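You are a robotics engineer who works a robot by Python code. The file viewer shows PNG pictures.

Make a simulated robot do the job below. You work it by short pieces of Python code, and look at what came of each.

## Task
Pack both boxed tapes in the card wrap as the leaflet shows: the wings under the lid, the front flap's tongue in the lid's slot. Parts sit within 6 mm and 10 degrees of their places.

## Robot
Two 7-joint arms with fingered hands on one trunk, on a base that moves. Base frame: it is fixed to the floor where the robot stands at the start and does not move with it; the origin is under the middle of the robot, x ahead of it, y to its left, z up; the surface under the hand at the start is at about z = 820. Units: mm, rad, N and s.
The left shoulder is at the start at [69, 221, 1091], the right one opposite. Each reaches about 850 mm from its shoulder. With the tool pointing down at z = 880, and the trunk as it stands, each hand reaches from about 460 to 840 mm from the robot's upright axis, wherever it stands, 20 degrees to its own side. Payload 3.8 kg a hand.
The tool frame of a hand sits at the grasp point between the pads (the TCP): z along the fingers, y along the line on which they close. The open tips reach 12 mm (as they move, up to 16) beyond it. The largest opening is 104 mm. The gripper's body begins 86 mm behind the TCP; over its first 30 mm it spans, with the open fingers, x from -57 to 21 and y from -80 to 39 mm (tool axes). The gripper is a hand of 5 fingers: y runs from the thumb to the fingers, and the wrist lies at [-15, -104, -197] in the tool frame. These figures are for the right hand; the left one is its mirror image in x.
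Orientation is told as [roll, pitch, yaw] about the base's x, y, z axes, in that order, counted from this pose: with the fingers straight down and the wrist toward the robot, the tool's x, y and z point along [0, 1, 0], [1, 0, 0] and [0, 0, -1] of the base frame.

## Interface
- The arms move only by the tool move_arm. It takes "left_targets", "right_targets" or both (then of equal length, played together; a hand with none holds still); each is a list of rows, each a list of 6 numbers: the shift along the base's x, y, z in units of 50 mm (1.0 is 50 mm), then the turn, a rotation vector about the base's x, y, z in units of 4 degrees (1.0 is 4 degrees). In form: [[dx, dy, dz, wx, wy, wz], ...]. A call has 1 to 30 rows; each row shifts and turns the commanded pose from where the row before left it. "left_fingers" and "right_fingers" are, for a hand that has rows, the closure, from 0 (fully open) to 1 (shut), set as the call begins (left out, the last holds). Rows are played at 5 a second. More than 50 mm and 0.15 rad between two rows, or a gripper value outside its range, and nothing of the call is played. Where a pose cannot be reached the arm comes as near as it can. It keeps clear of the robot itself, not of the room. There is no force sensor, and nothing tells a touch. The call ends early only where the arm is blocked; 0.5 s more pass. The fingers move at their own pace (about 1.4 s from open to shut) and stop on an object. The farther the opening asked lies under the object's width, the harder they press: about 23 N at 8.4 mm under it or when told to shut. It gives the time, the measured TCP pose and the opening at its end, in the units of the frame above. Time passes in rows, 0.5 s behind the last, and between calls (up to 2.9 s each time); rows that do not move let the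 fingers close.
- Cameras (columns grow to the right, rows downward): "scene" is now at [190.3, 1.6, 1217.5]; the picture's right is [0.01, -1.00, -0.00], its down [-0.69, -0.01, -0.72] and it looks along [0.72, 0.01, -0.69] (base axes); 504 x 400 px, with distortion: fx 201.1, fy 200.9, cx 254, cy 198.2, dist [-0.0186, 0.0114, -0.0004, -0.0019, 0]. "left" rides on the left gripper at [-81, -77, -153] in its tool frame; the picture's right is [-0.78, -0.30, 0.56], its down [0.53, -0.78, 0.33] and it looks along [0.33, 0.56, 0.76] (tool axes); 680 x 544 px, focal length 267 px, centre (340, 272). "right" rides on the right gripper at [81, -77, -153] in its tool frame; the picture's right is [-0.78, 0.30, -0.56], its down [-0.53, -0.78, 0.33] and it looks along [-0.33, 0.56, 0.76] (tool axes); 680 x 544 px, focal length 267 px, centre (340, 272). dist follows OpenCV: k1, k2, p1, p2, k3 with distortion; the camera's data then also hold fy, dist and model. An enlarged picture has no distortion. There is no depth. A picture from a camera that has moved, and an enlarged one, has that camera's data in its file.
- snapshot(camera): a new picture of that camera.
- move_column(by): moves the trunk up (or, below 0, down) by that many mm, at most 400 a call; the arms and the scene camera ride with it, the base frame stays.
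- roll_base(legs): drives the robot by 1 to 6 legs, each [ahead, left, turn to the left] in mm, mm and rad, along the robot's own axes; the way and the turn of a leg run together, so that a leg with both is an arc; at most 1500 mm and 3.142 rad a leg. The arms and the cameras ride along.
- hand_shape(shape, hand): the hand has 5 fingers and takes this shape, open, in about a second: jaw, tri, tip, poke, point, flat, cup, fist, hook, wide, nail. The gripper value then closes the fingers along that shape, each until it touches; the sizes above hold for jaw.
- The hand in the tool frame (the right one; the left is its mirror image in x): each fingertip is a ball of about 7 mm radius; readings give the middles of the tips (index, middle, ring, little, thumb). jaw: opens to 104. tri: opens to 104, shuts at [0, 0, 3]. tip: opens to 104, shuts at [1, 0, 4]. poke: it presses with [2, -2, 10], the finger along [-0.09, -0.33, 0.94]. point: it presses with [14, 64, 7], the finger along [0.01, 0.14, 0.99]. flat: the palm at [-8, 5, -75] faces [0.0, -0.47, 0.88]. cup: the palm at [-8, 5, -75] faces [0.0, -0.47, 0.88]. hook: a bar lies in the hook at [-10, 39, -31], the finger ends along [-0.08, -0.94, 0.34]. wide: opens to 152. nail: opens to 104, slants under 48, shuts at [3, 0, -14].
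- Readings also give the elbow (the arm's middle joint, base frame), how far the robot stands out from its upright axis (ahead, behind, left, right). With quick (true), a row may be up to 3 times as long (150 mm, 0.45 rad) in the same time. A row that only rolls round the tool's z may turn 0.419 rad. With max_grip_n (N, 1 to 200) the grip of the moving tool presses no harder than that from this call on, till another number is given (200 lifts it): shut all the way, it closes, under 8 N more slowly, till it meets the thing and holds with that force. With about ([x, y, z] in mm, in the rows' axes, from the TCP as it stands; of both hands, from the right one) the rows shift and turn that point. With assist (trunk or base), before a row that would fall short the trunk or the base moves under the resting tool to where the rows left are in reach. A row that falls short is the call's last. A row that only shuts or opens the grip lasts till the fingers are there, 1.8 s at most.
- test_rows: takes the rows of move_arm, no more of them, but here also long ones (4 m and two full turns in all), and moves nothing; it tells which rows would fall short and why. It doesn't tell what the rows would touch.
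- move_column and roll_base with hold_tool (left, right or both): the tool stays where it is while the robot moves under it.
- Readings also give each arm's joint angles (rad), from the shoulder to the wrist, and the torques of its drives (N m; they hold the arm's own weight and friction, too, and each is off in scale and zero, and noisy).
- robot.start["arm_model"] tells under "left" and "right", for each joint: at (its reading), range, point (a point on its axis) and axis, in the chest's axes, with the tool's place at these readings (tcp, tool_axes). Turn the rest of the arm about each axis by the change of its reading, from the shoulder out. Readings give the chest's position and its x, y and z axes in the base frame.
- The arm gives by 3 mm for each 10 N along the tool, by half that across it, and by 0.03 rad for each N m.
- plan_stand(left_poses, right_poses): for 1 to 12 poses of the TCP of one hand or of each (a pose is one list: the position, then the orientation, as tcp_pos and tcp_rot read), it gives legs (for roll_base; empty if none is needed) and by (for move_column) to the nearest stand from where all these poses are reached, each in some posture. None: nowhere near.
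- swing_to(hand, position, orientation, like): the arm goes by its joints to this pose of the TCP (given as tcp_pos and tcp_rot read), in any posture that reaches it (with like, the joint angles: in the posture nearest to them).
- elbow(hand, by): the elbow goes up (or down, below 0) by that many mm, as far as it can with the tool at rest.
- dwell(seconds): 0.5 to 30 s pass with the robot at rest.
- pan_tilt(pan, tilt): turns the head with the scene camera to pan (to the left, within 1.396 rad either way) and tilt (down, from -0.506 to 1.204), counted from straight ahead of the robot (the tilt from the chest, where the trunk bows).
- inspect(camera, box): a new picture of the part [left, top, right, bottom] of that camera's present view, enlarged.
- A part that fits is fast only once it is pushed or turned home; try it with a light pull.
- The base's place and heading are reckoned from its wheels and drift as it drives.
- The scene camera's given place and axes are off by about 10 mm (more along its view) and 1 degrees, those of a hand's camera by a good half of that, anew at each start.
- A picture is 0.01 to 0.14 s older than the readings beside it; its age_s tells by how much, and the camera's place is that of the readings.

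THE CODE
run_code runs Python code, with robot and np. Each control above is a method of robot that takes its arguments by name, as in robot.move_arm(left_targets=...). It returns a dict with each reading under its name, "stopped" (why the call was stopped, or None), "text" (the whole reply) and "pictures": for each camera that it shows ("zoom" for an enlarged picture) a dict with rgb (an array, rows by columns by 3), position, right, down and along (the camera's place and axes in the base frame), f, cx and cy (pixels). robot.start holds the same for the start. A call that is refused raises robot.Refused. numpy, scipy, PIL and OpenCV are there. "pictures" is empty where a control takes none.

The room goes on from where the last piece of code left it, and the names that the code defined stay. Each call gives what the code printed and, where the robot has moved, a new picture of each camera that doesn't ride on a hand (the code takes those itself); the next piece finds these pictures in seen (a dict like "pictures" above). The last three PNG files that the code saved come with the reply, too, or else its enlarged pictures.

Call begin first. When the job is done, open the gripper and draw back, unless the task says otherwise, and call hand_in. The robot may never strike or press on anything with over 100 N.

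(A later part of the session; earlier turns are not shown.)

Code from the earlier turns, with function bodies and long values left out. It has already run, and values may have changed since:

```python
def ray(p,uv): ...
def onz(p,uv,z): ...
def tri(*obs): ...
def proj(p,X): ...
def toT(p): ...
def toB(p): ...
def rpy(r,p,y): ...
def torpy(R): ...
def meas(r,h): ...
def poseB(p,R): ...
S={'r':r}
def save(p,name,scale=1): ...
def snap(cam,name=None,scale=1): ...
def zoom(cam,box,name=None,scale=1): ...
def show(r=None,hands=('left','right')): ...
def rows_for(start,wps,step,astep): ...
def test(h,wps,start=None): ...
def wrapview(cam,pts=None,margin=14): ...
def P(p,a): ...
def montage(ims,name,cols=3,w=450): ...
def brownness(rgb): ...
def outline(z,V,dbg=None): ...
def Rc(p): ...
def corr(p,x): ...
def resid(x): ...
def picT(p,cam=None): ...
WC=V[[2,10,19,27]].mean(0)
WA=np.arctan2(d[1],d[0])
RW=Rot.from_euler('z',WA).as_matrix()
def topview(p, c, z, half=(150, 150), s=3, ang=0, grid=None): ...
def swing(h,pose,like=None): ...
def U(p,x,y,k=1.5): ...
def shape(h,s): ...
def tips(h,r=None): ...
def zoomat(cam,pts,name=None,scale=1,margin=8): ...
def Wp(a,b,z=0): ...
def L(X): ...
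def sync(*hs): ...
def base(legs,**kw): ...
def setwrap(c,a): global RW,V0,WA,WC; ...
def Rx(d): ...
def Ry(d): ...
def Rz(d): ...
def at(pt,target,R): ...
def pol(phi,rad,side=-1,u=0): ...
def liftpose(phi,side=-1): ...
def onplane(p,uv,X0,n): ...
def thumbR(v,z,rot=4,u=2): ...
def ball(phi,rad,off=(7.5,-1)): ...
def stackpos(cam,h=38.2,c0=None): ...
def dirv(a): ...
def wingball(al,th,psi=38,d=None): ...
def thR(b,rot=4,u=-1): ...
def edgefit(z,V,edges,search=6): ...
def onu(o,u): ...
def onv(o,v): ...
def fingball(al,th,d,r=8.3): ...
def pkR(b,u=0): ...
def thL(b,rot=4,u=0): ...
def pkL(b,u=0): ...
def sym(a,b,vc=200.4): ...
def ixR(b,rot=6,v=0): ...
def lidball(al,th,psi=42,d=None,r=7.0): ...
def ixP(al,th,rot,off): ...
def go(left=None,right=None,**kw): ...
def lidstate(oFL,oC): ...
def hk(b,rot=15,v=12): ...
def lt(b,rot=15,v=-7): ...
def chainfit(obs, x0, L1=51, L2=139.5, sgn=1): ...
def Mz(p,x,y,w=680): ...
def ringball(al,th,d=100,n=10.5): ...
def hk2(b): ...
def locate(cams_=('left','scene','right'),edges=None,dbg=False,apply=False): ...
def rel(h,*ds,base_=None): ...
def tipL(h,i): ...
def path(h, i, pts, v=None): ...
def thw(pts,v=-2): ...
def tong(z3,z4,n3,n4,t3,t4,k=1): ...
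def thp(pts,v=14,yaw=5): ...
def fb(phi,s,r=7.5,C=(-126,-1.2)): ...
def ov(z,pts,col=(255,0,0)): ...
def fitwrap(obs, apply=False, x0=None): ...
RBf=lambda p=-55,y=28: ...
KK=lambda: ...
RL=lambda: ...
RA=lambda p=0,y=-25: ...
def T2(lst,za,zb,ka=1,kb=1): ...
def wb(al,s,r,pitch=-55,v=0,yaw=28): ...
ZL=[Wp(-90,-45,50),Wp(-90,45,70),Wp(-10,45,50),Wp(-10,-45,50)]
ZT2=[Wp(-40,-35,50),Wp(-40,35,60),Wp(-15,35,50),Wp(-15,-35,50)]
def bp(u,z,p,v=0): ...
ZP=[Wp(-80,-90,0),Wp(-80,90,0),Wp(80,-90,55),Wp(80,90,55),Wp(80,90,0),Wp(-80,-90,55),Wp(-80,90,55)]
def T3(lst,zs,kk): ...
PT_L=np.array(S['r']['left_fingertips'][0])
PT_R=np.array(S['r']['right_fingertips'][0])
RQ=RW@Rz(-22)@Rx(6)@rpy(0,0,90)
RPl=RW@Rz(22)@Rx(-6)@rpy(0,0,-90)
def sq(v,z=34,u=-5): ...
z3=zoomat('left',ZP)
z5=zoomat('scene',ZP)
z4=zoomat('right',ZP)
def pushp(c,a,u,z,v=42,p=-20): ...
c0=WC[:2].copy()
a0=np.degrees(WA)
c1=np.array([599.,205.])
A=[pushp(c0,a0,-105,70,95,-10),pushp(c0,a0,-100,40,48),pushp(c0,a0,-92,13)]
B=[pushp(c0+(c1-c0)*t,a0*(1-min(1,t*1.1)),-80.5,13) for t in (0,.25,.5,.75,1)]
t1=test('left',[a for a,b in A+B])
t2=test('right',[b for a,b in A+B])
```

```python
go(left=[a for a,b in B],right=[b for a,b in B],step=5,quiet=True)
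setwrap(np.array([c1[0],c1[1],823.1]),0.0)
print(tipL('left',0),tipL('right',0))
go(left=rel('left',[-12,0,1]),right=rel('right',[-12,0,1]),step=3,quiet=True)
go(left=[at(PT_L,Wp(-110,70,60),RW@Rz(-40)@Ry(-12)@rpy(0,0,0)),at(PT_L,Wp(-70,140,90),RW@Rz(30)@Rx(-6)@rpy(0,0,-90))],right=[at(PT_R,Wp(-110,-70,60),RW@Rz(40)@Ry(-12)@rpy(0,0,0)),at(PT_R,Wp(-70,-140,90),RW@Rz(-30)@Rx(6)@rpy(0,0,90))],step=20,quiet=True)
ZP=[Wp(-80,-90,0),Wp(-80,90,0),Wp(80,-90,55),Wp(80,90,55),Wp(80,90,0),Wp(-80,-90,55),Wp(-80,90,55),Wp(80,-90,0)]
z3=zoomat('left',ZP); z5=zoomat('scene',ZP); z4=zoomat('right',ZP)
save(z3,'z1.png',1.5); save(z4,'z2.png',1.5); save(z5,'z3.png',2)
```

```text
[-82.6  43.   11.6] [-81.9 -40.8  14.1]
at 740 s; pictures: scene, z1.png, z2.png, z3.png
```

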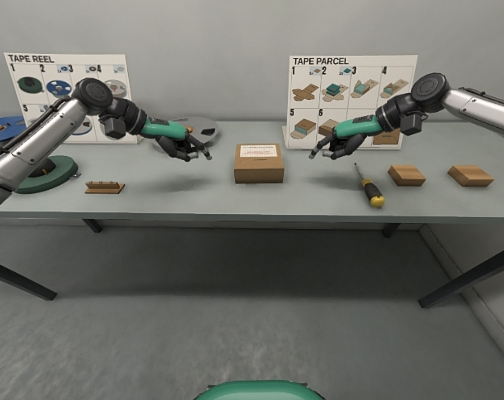

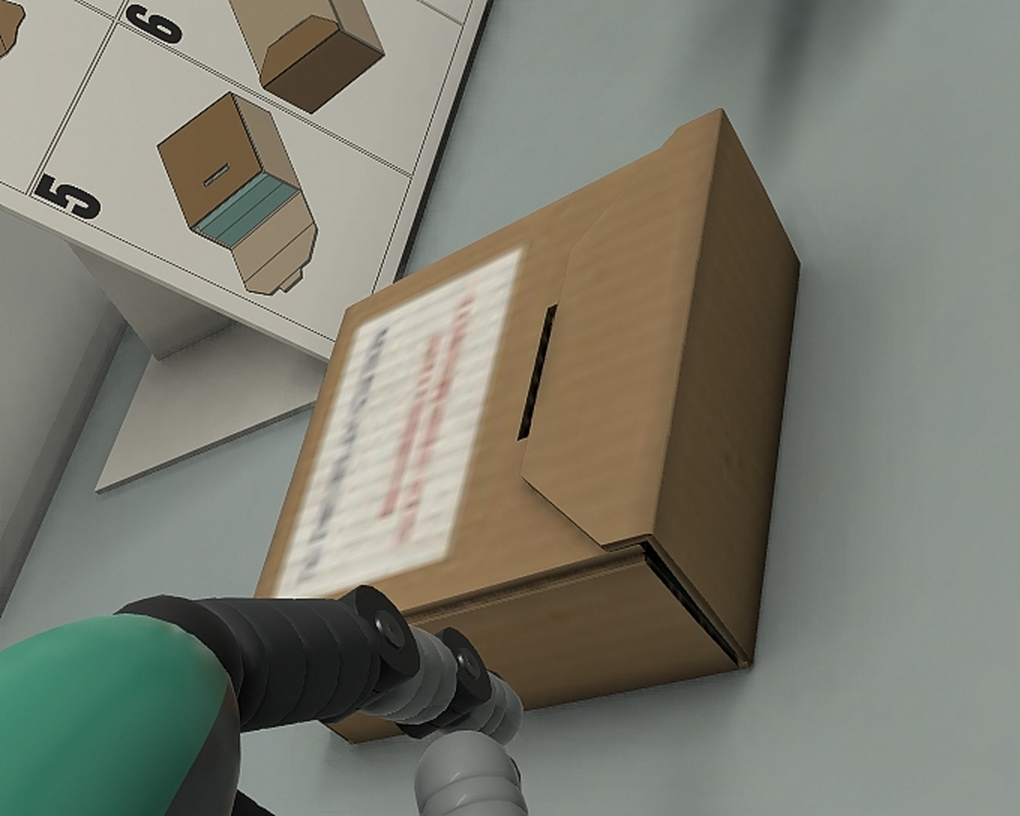

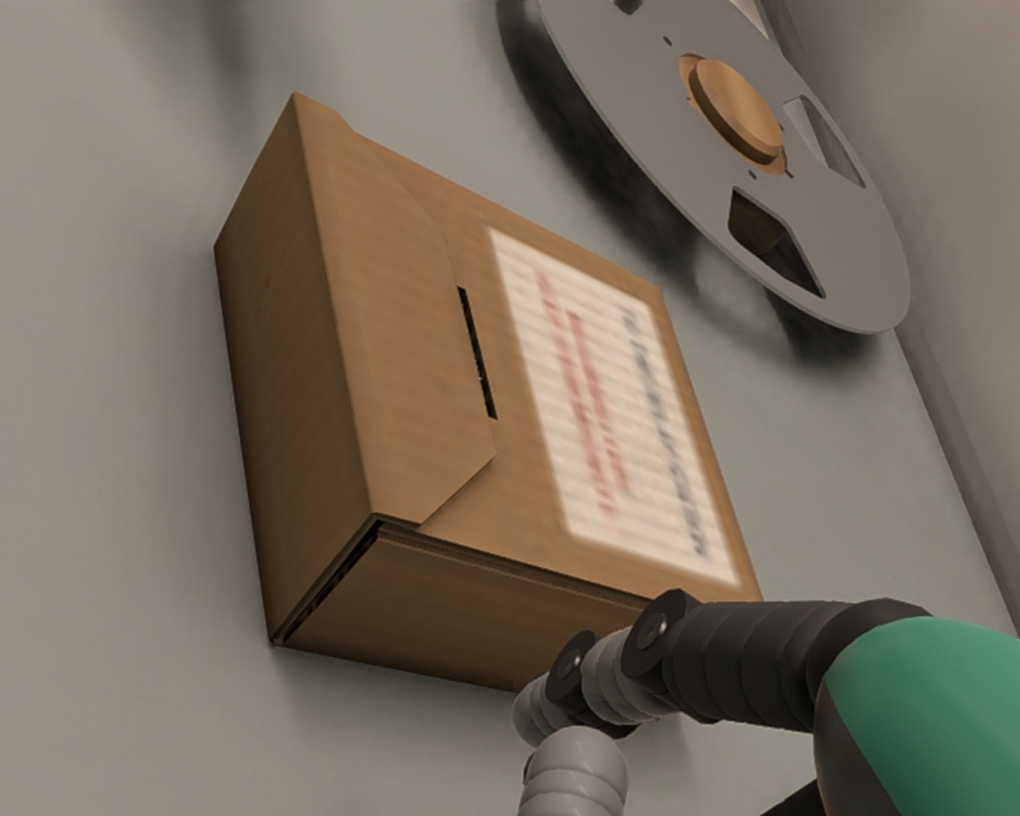

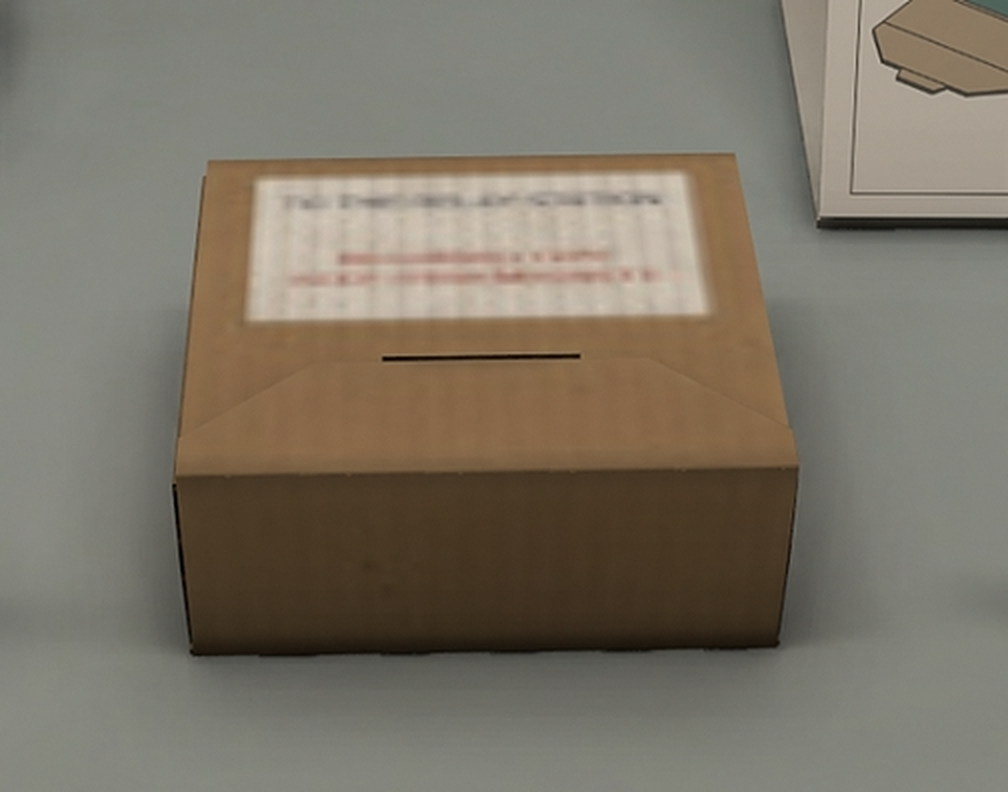

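```python
o=T3([('botL',(752,667),(214,248),(192,654)),('botR',(800,266),(271,643),(779,646)),('crL',(652,535),(294,93),(176,478)),('crR',(722,110),(371,514),(799,467)),('shL',(523,476),None,(310,366)),('shR',None,(495,454),(654,360)),('slotL',(517,440),(465,289),(382,356)),('slotR',(551,307),(497,420),(580,353)),('ridgeL',None,(662,289),(208,161)),('ridgeR',(346,308),None,(735,154))],[z3,z4,z5],[1.5,1.5,2])
d=(o['botL']-o['botR'])+(o['crL']-o['crR']); a=np.arctan2(-d[0],d[1])
m=(o['botL']+o['botR'])/2; c=m+71.9*np.array([np.cos(a),np.sin(a),0]); c[2]=823.1
print(c,np.degrees(a)); assert np.linalg.norm(c-WC)<15
setwrap(c,a); sync()
PT_R=np.array(S['r']['right_fingertips'][0])
w=[at(PT_R,Wp(-60,-60,100),RBf(-12,45)),at(PT_R,Wp(-39,0,85),RBf(-18,35)),at(PT_R,Wp(-39,0,68),RBf(-18,35))]
tx=test('right',w); assert 'every row' in tx,tx
go(right=w,step=15,quiet=True); sync('right'); t=tipL('right',0); print(t)
go(right=rel('right',np.array([-38,0,55])-t),step=1.5)
print(tipL('right',0))
z1=zoomat('left',ZL)
go(right=rel('right',[0,0,14]),step=1,quiet=True)
z2=zoomat('left',ZL)
montage([z1,z2],'m.png',cols=2,w=680)
```

```text
botL [-71.6  74.7  -3.7] 0.8
botR [-70.2 -68.1  -3.4] 0.5
crL [-74.1  74.2  52.2] 0.8
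crR [-72.7 -67.6  52.3] 0.9
shL [-33.5  45.3  54.6] 0.6
shR [-30.9 -36.7  53. ] 0.1
slotL [-24.5  27.7  50.6] 0.9
slotR [-24.5 -20.2  50.7] 0.8
ridgeL [72.2 76.5 48.4] 0.3
ridgeR [ 70.6 -65.5  50.6] 1.0
[600.  209.  823.1] 0.5772165662675142
[-39.    0.7  68.1]
right p [520.9 161.7 861.9] rpy [  0.1 -18.3  35.4] w 0.0 point err [-1.2 -1.2  3.1] rot err [ 0.2 -0.4  0. ] q [1.662, 0.761, -1.639, 1.665, 0.976, -0.546, 0.616]
[-38.3  -0.3  60.1]
at 749 s; pictures: scene, m.png
```

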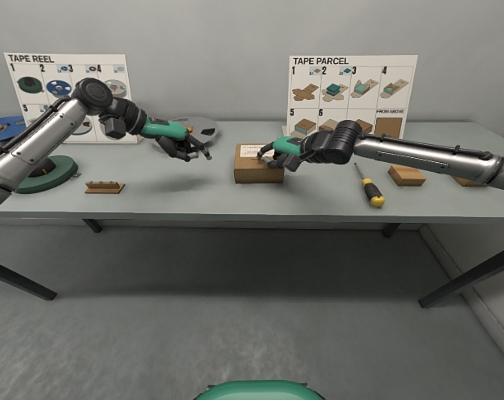

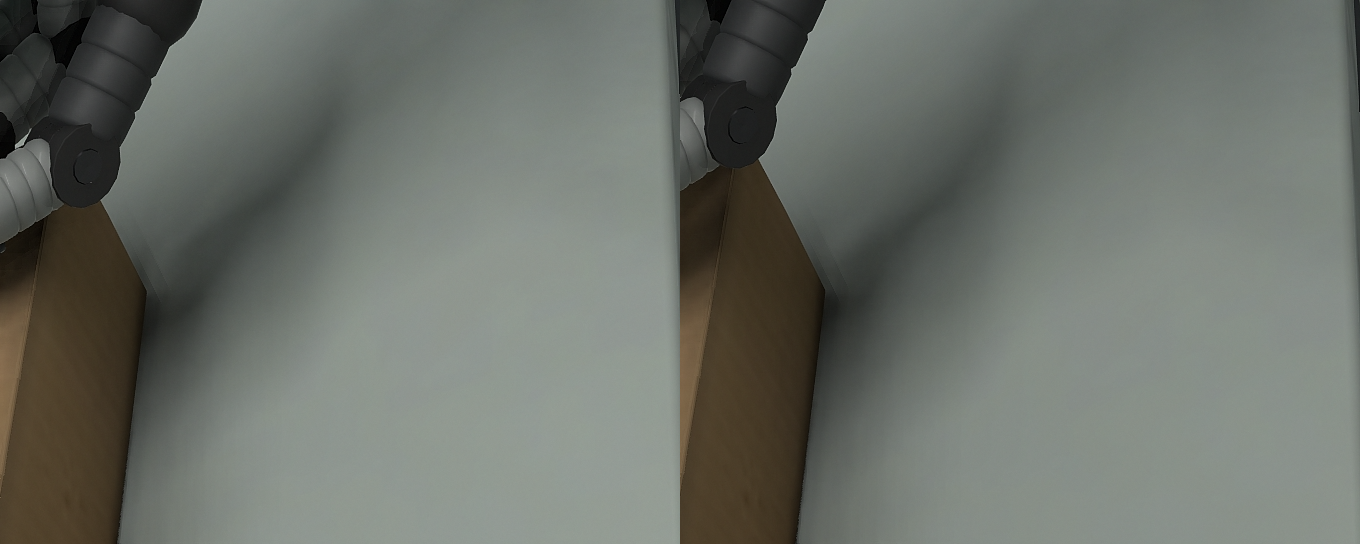

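```python
go(right=rel('right',[-5,0,25]),step=10,quiet=True)
go(right=[at(PT_R,Wp(-70,-150,100),RW@Rz(-30)@Rx(6)@rpy(0,0,90))],quiet=True)
Rv=RW@Rz(-48)@Ry(0)@rpy(0,0,0)
w=[at(PT_L,Wp(0,110,120),Rv),at(PT_L,Wp(100,-5,85),Rv)]
tx=test('left',w); print(tx[:200])
if 'every row' not in tx:
    w=[at(PT_L,Wp(0,110,120),Rv),at(PT_L,Wp(70,0,85),Rv)]; tx=test('left',w); print(tx[:200])
assert 'every row' in tx
go(left=w,quiet=True)
ZT2=[Wp(-45,-45,50),Wp(-45,45,55),Wp(-15,45,50),Wp(-15,-45,50)]
z1=zoomat('left',ZT2); z3=zoomat('right',ZP)
S['r']=robot.dwell(seconds=30)
z2=zoomat('left',ZT2); z4=zoomat('right',ZP)
montage([z1,z2,z3,z4],'m.png',cols=2,w=680)
print(L(z1['position']))
```

```text
left hand would fall short: row 2 (row 2: the arm is stretched; short by 67.0 mm and 0.0 rad; no clear posture reaches the last pose from here; it does with the base 100.0 mm ahead and 0.0 to the left
left hand would fall short: row 2 (row 2: the arm is stretched; short by 27.0 mm and 0.0 rad; the last pose is in reach with the trunk moved by -50.0 mm; with assist the robot looks for a place from w
Traceback (most recent call last):
  File "code186", line 8, in <module>
    assert 'every row' in tx
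           ^^^^^^^^^^^^^^^^^
AssertionError
at 752 s; pictures: scene
```

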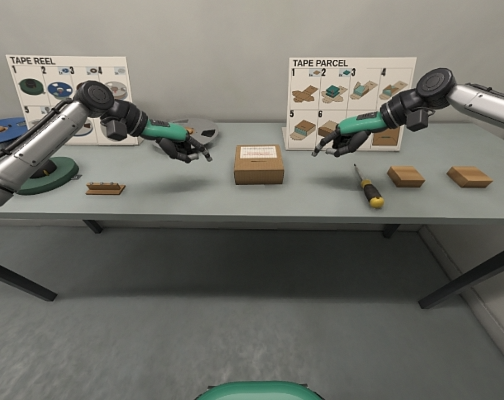

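```python
base([[110,0,0]],hold_tool='both')
w=[at(PT_L,Wp(0,110,120),Rv),at(PT_L,Wp(110,-10,95),Rv)]
tx=test('left',w); print(tx[:200])
assert 'every row' in tx
go(left=w,quiet=True)
ZT2=[Wp(-45,-45,50),Wp(-45,45,55),Wp(-15,45,50),Wp(-15,-45,50)]
z1=zoomat('left',ZT2); z3=zoomat('right',ZP)
S['r']=robot.dwell(seconds=30)
z2=zoomat('left',ZT2); z4=zoomat('right',ZP)
montage([z1,z2,z3,z4],'m.png',cols=2,w=680)
print(L(z1['position']))
```

```text
base [-14.2 212.4] 0.63 None [585.0, 370.0, 547.0, 558.0]
every row is in reach
left fingertips at the last pose, as now bent (base frame): [[834.0, 398.0, 918.0], [821.0, 471.0, 976.0], [833.0, 481.0, 980.0], [844.0, 486.0, 985.0], [814.0, 425.0, 945.0]]
[-33.4  48.4 250.3]
at 788 s; pictures: scene, m.png
```

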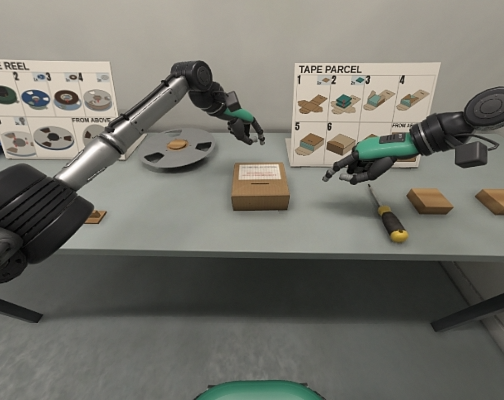

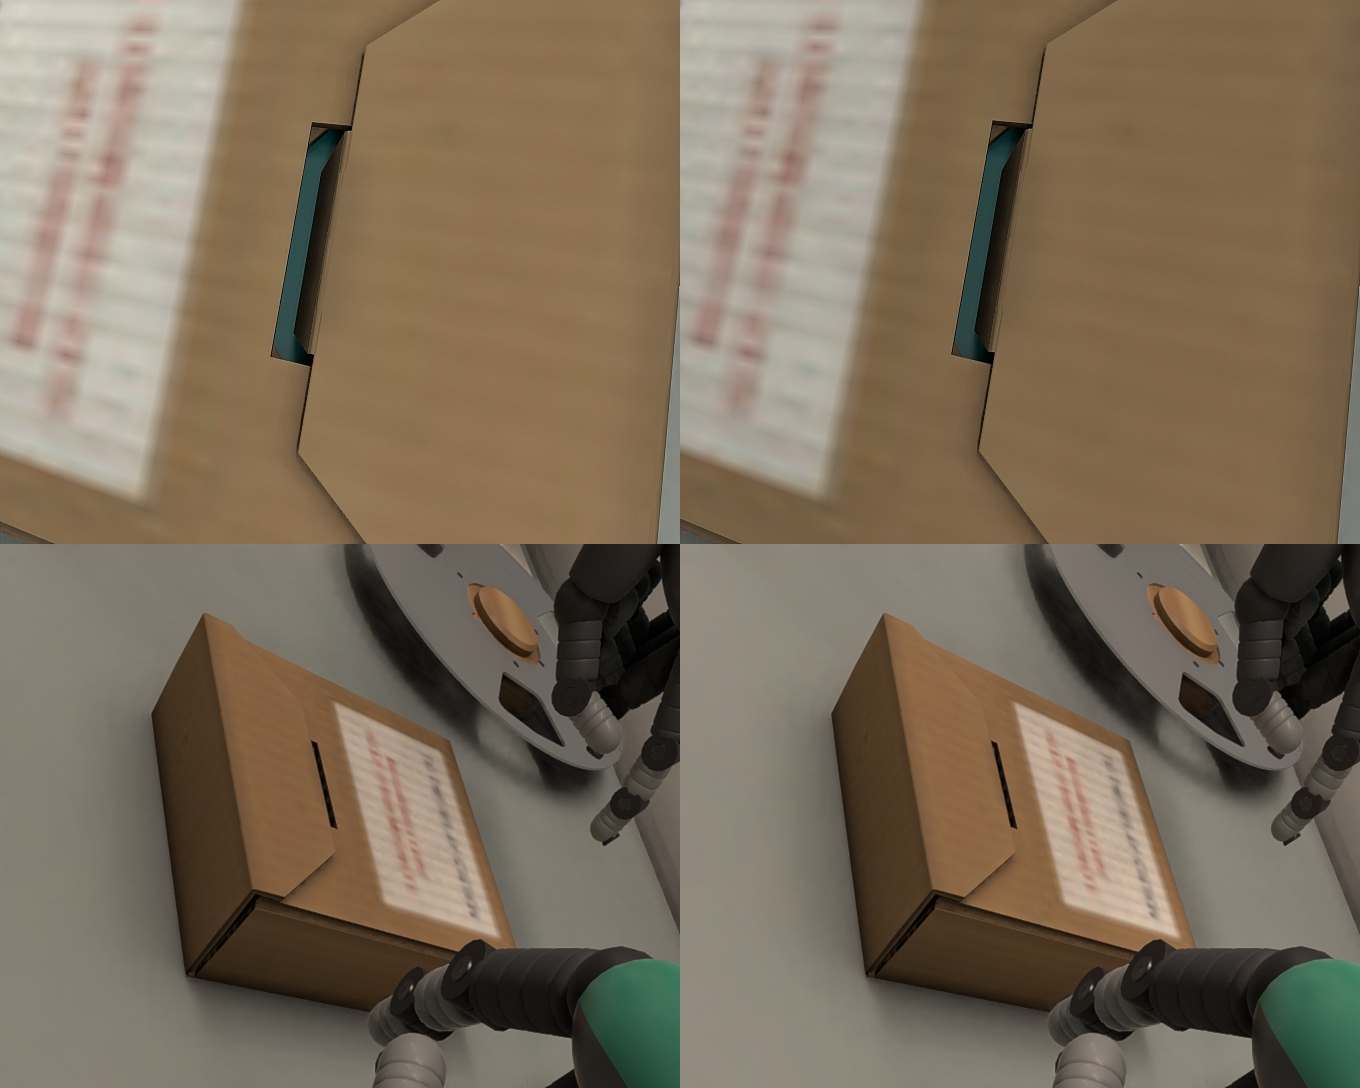

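```python
go(left=[at(PT_L,Wp(60,60,140),Rv),at(PT_L,Wp(-60,190,160),Rv)],right=rel('right',[-10,-30,60]),quiet=True)
base([[-130,0,0]])
shape('left','jaw'); shape('right','jaw'); sync()
go(left=rel('left',[0,0,0]),right=rel('right',[0,0,0]),lf=0,rf=0)
S['r']=robot.dwell(seconds=10)
a=snap('scene','s.png',2)
z5=zoomat('scene',ZP,'z3.png',2)
z3=zoomat('left',ZP); z4=zoomat('right',ZP); montage([z3,z4],'m.png',cols=2,w=680)
```

```text
base [-142.7  213. ] 0.74 None [579.0, 353.0, 554.0, 564.0]
left jaw 95.4 [[-7.0, 59.5, 2.8], [10.7, 55.1, 3.9], [27.9, 51.3, 2.8], [42.5, 47.4, -15.1], [-1.0, -55.0, 2.7]]
right jaw 95.8 [[6.7, 57.7, 2.7], [-11.1, 56.4, 4.5], [-27.4, 54.5, 1.0], [-44.2, 46.2, -14.1], [0.8, -54.8, 2.6]]
left p [376.1 454.8 982.4] rpy [  0.2   0.  -47.4] w 95.6 jaw err [0. 0. 0.] rot err [0. 0. 0.] q [1.258, 1.127, -0.695, 1.881, 1.597, -1.379, -0.188]
right p [373.6 -34.2 978.8] rpy [ 0.2 -6.1 60.6] w 96.7 jaw err [-1.6  0.6  2.6] rot err [0. 0. 0.] q [1.794, 1.332, -1.391, 1.831, 2.028, -1.119, -0.595]
at 808 s; pictures: scene, s.png, z3.png, m.png
```

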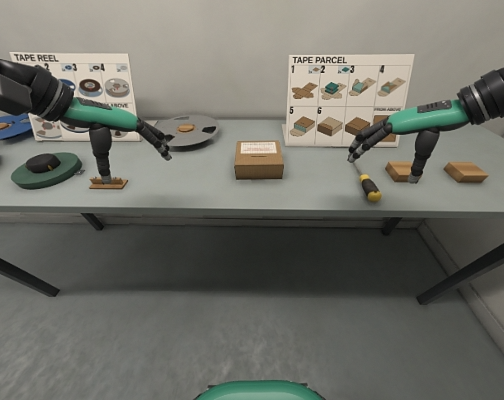

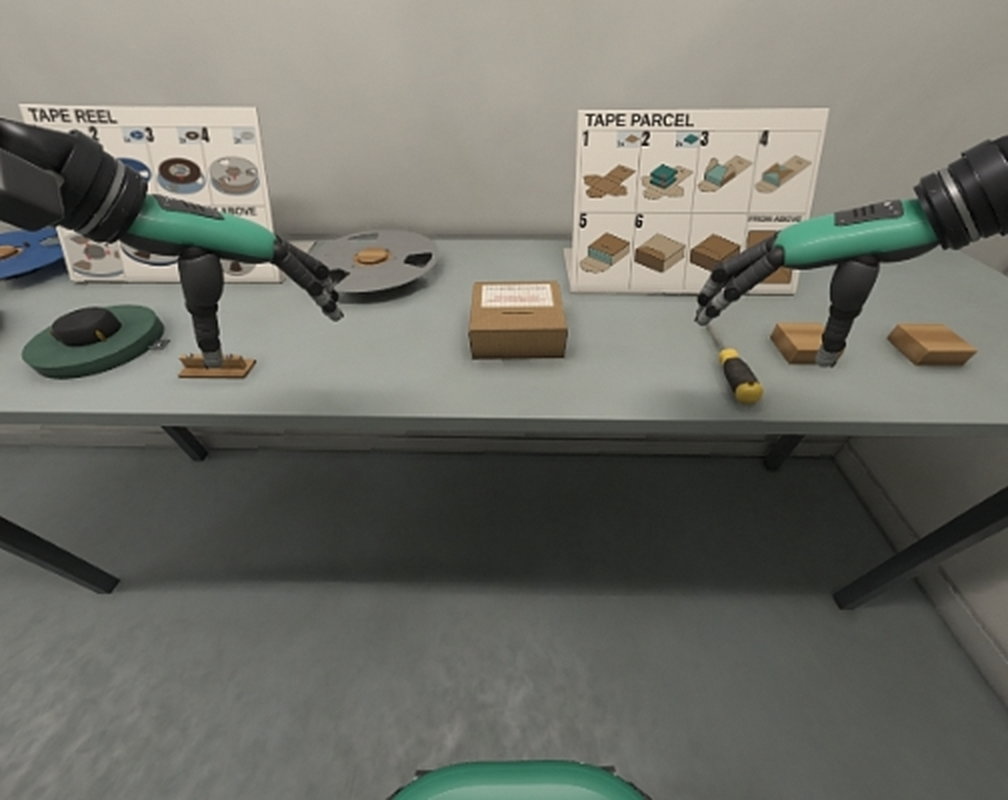

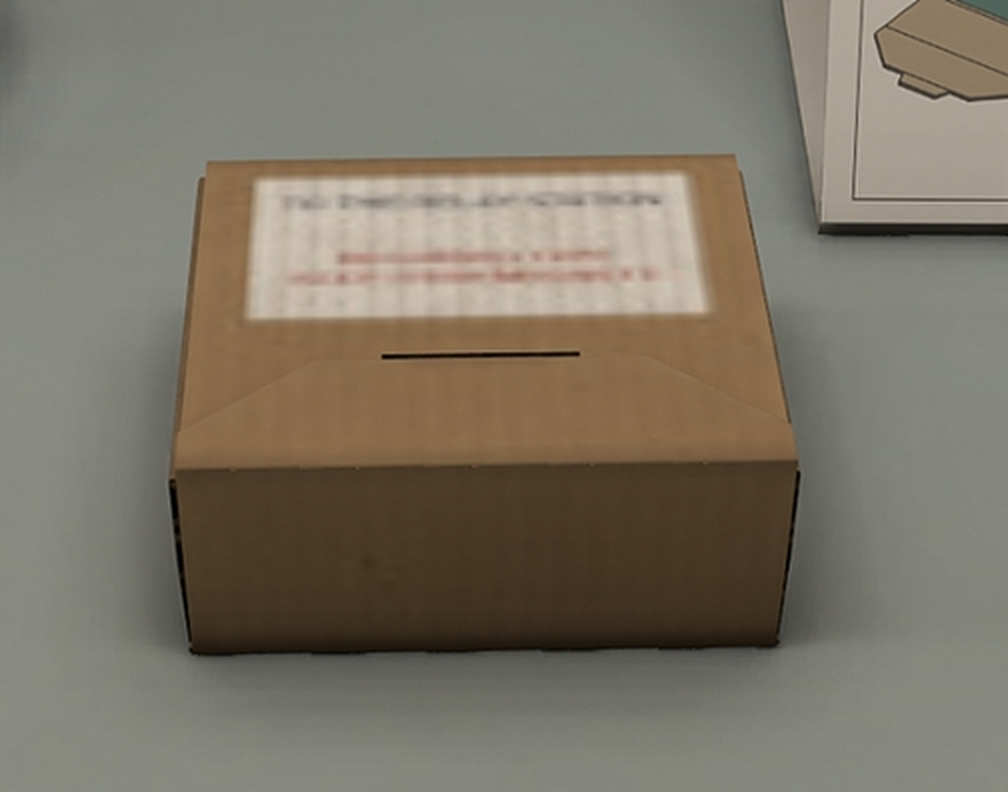

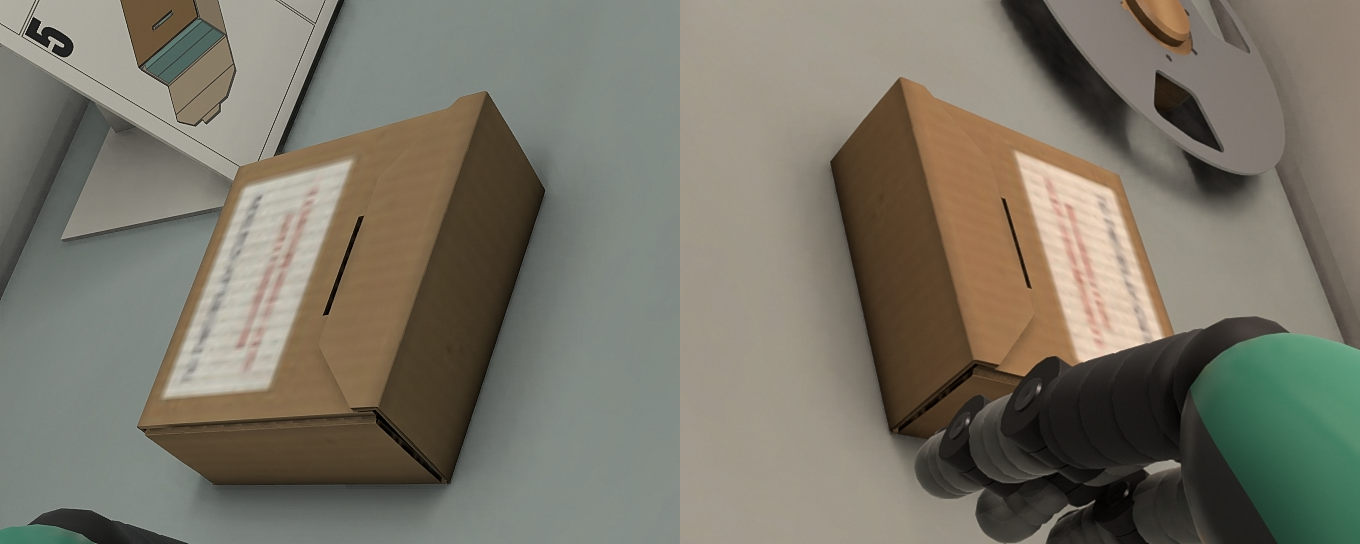

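Request:
hand_in()

```text
Handed in.
```

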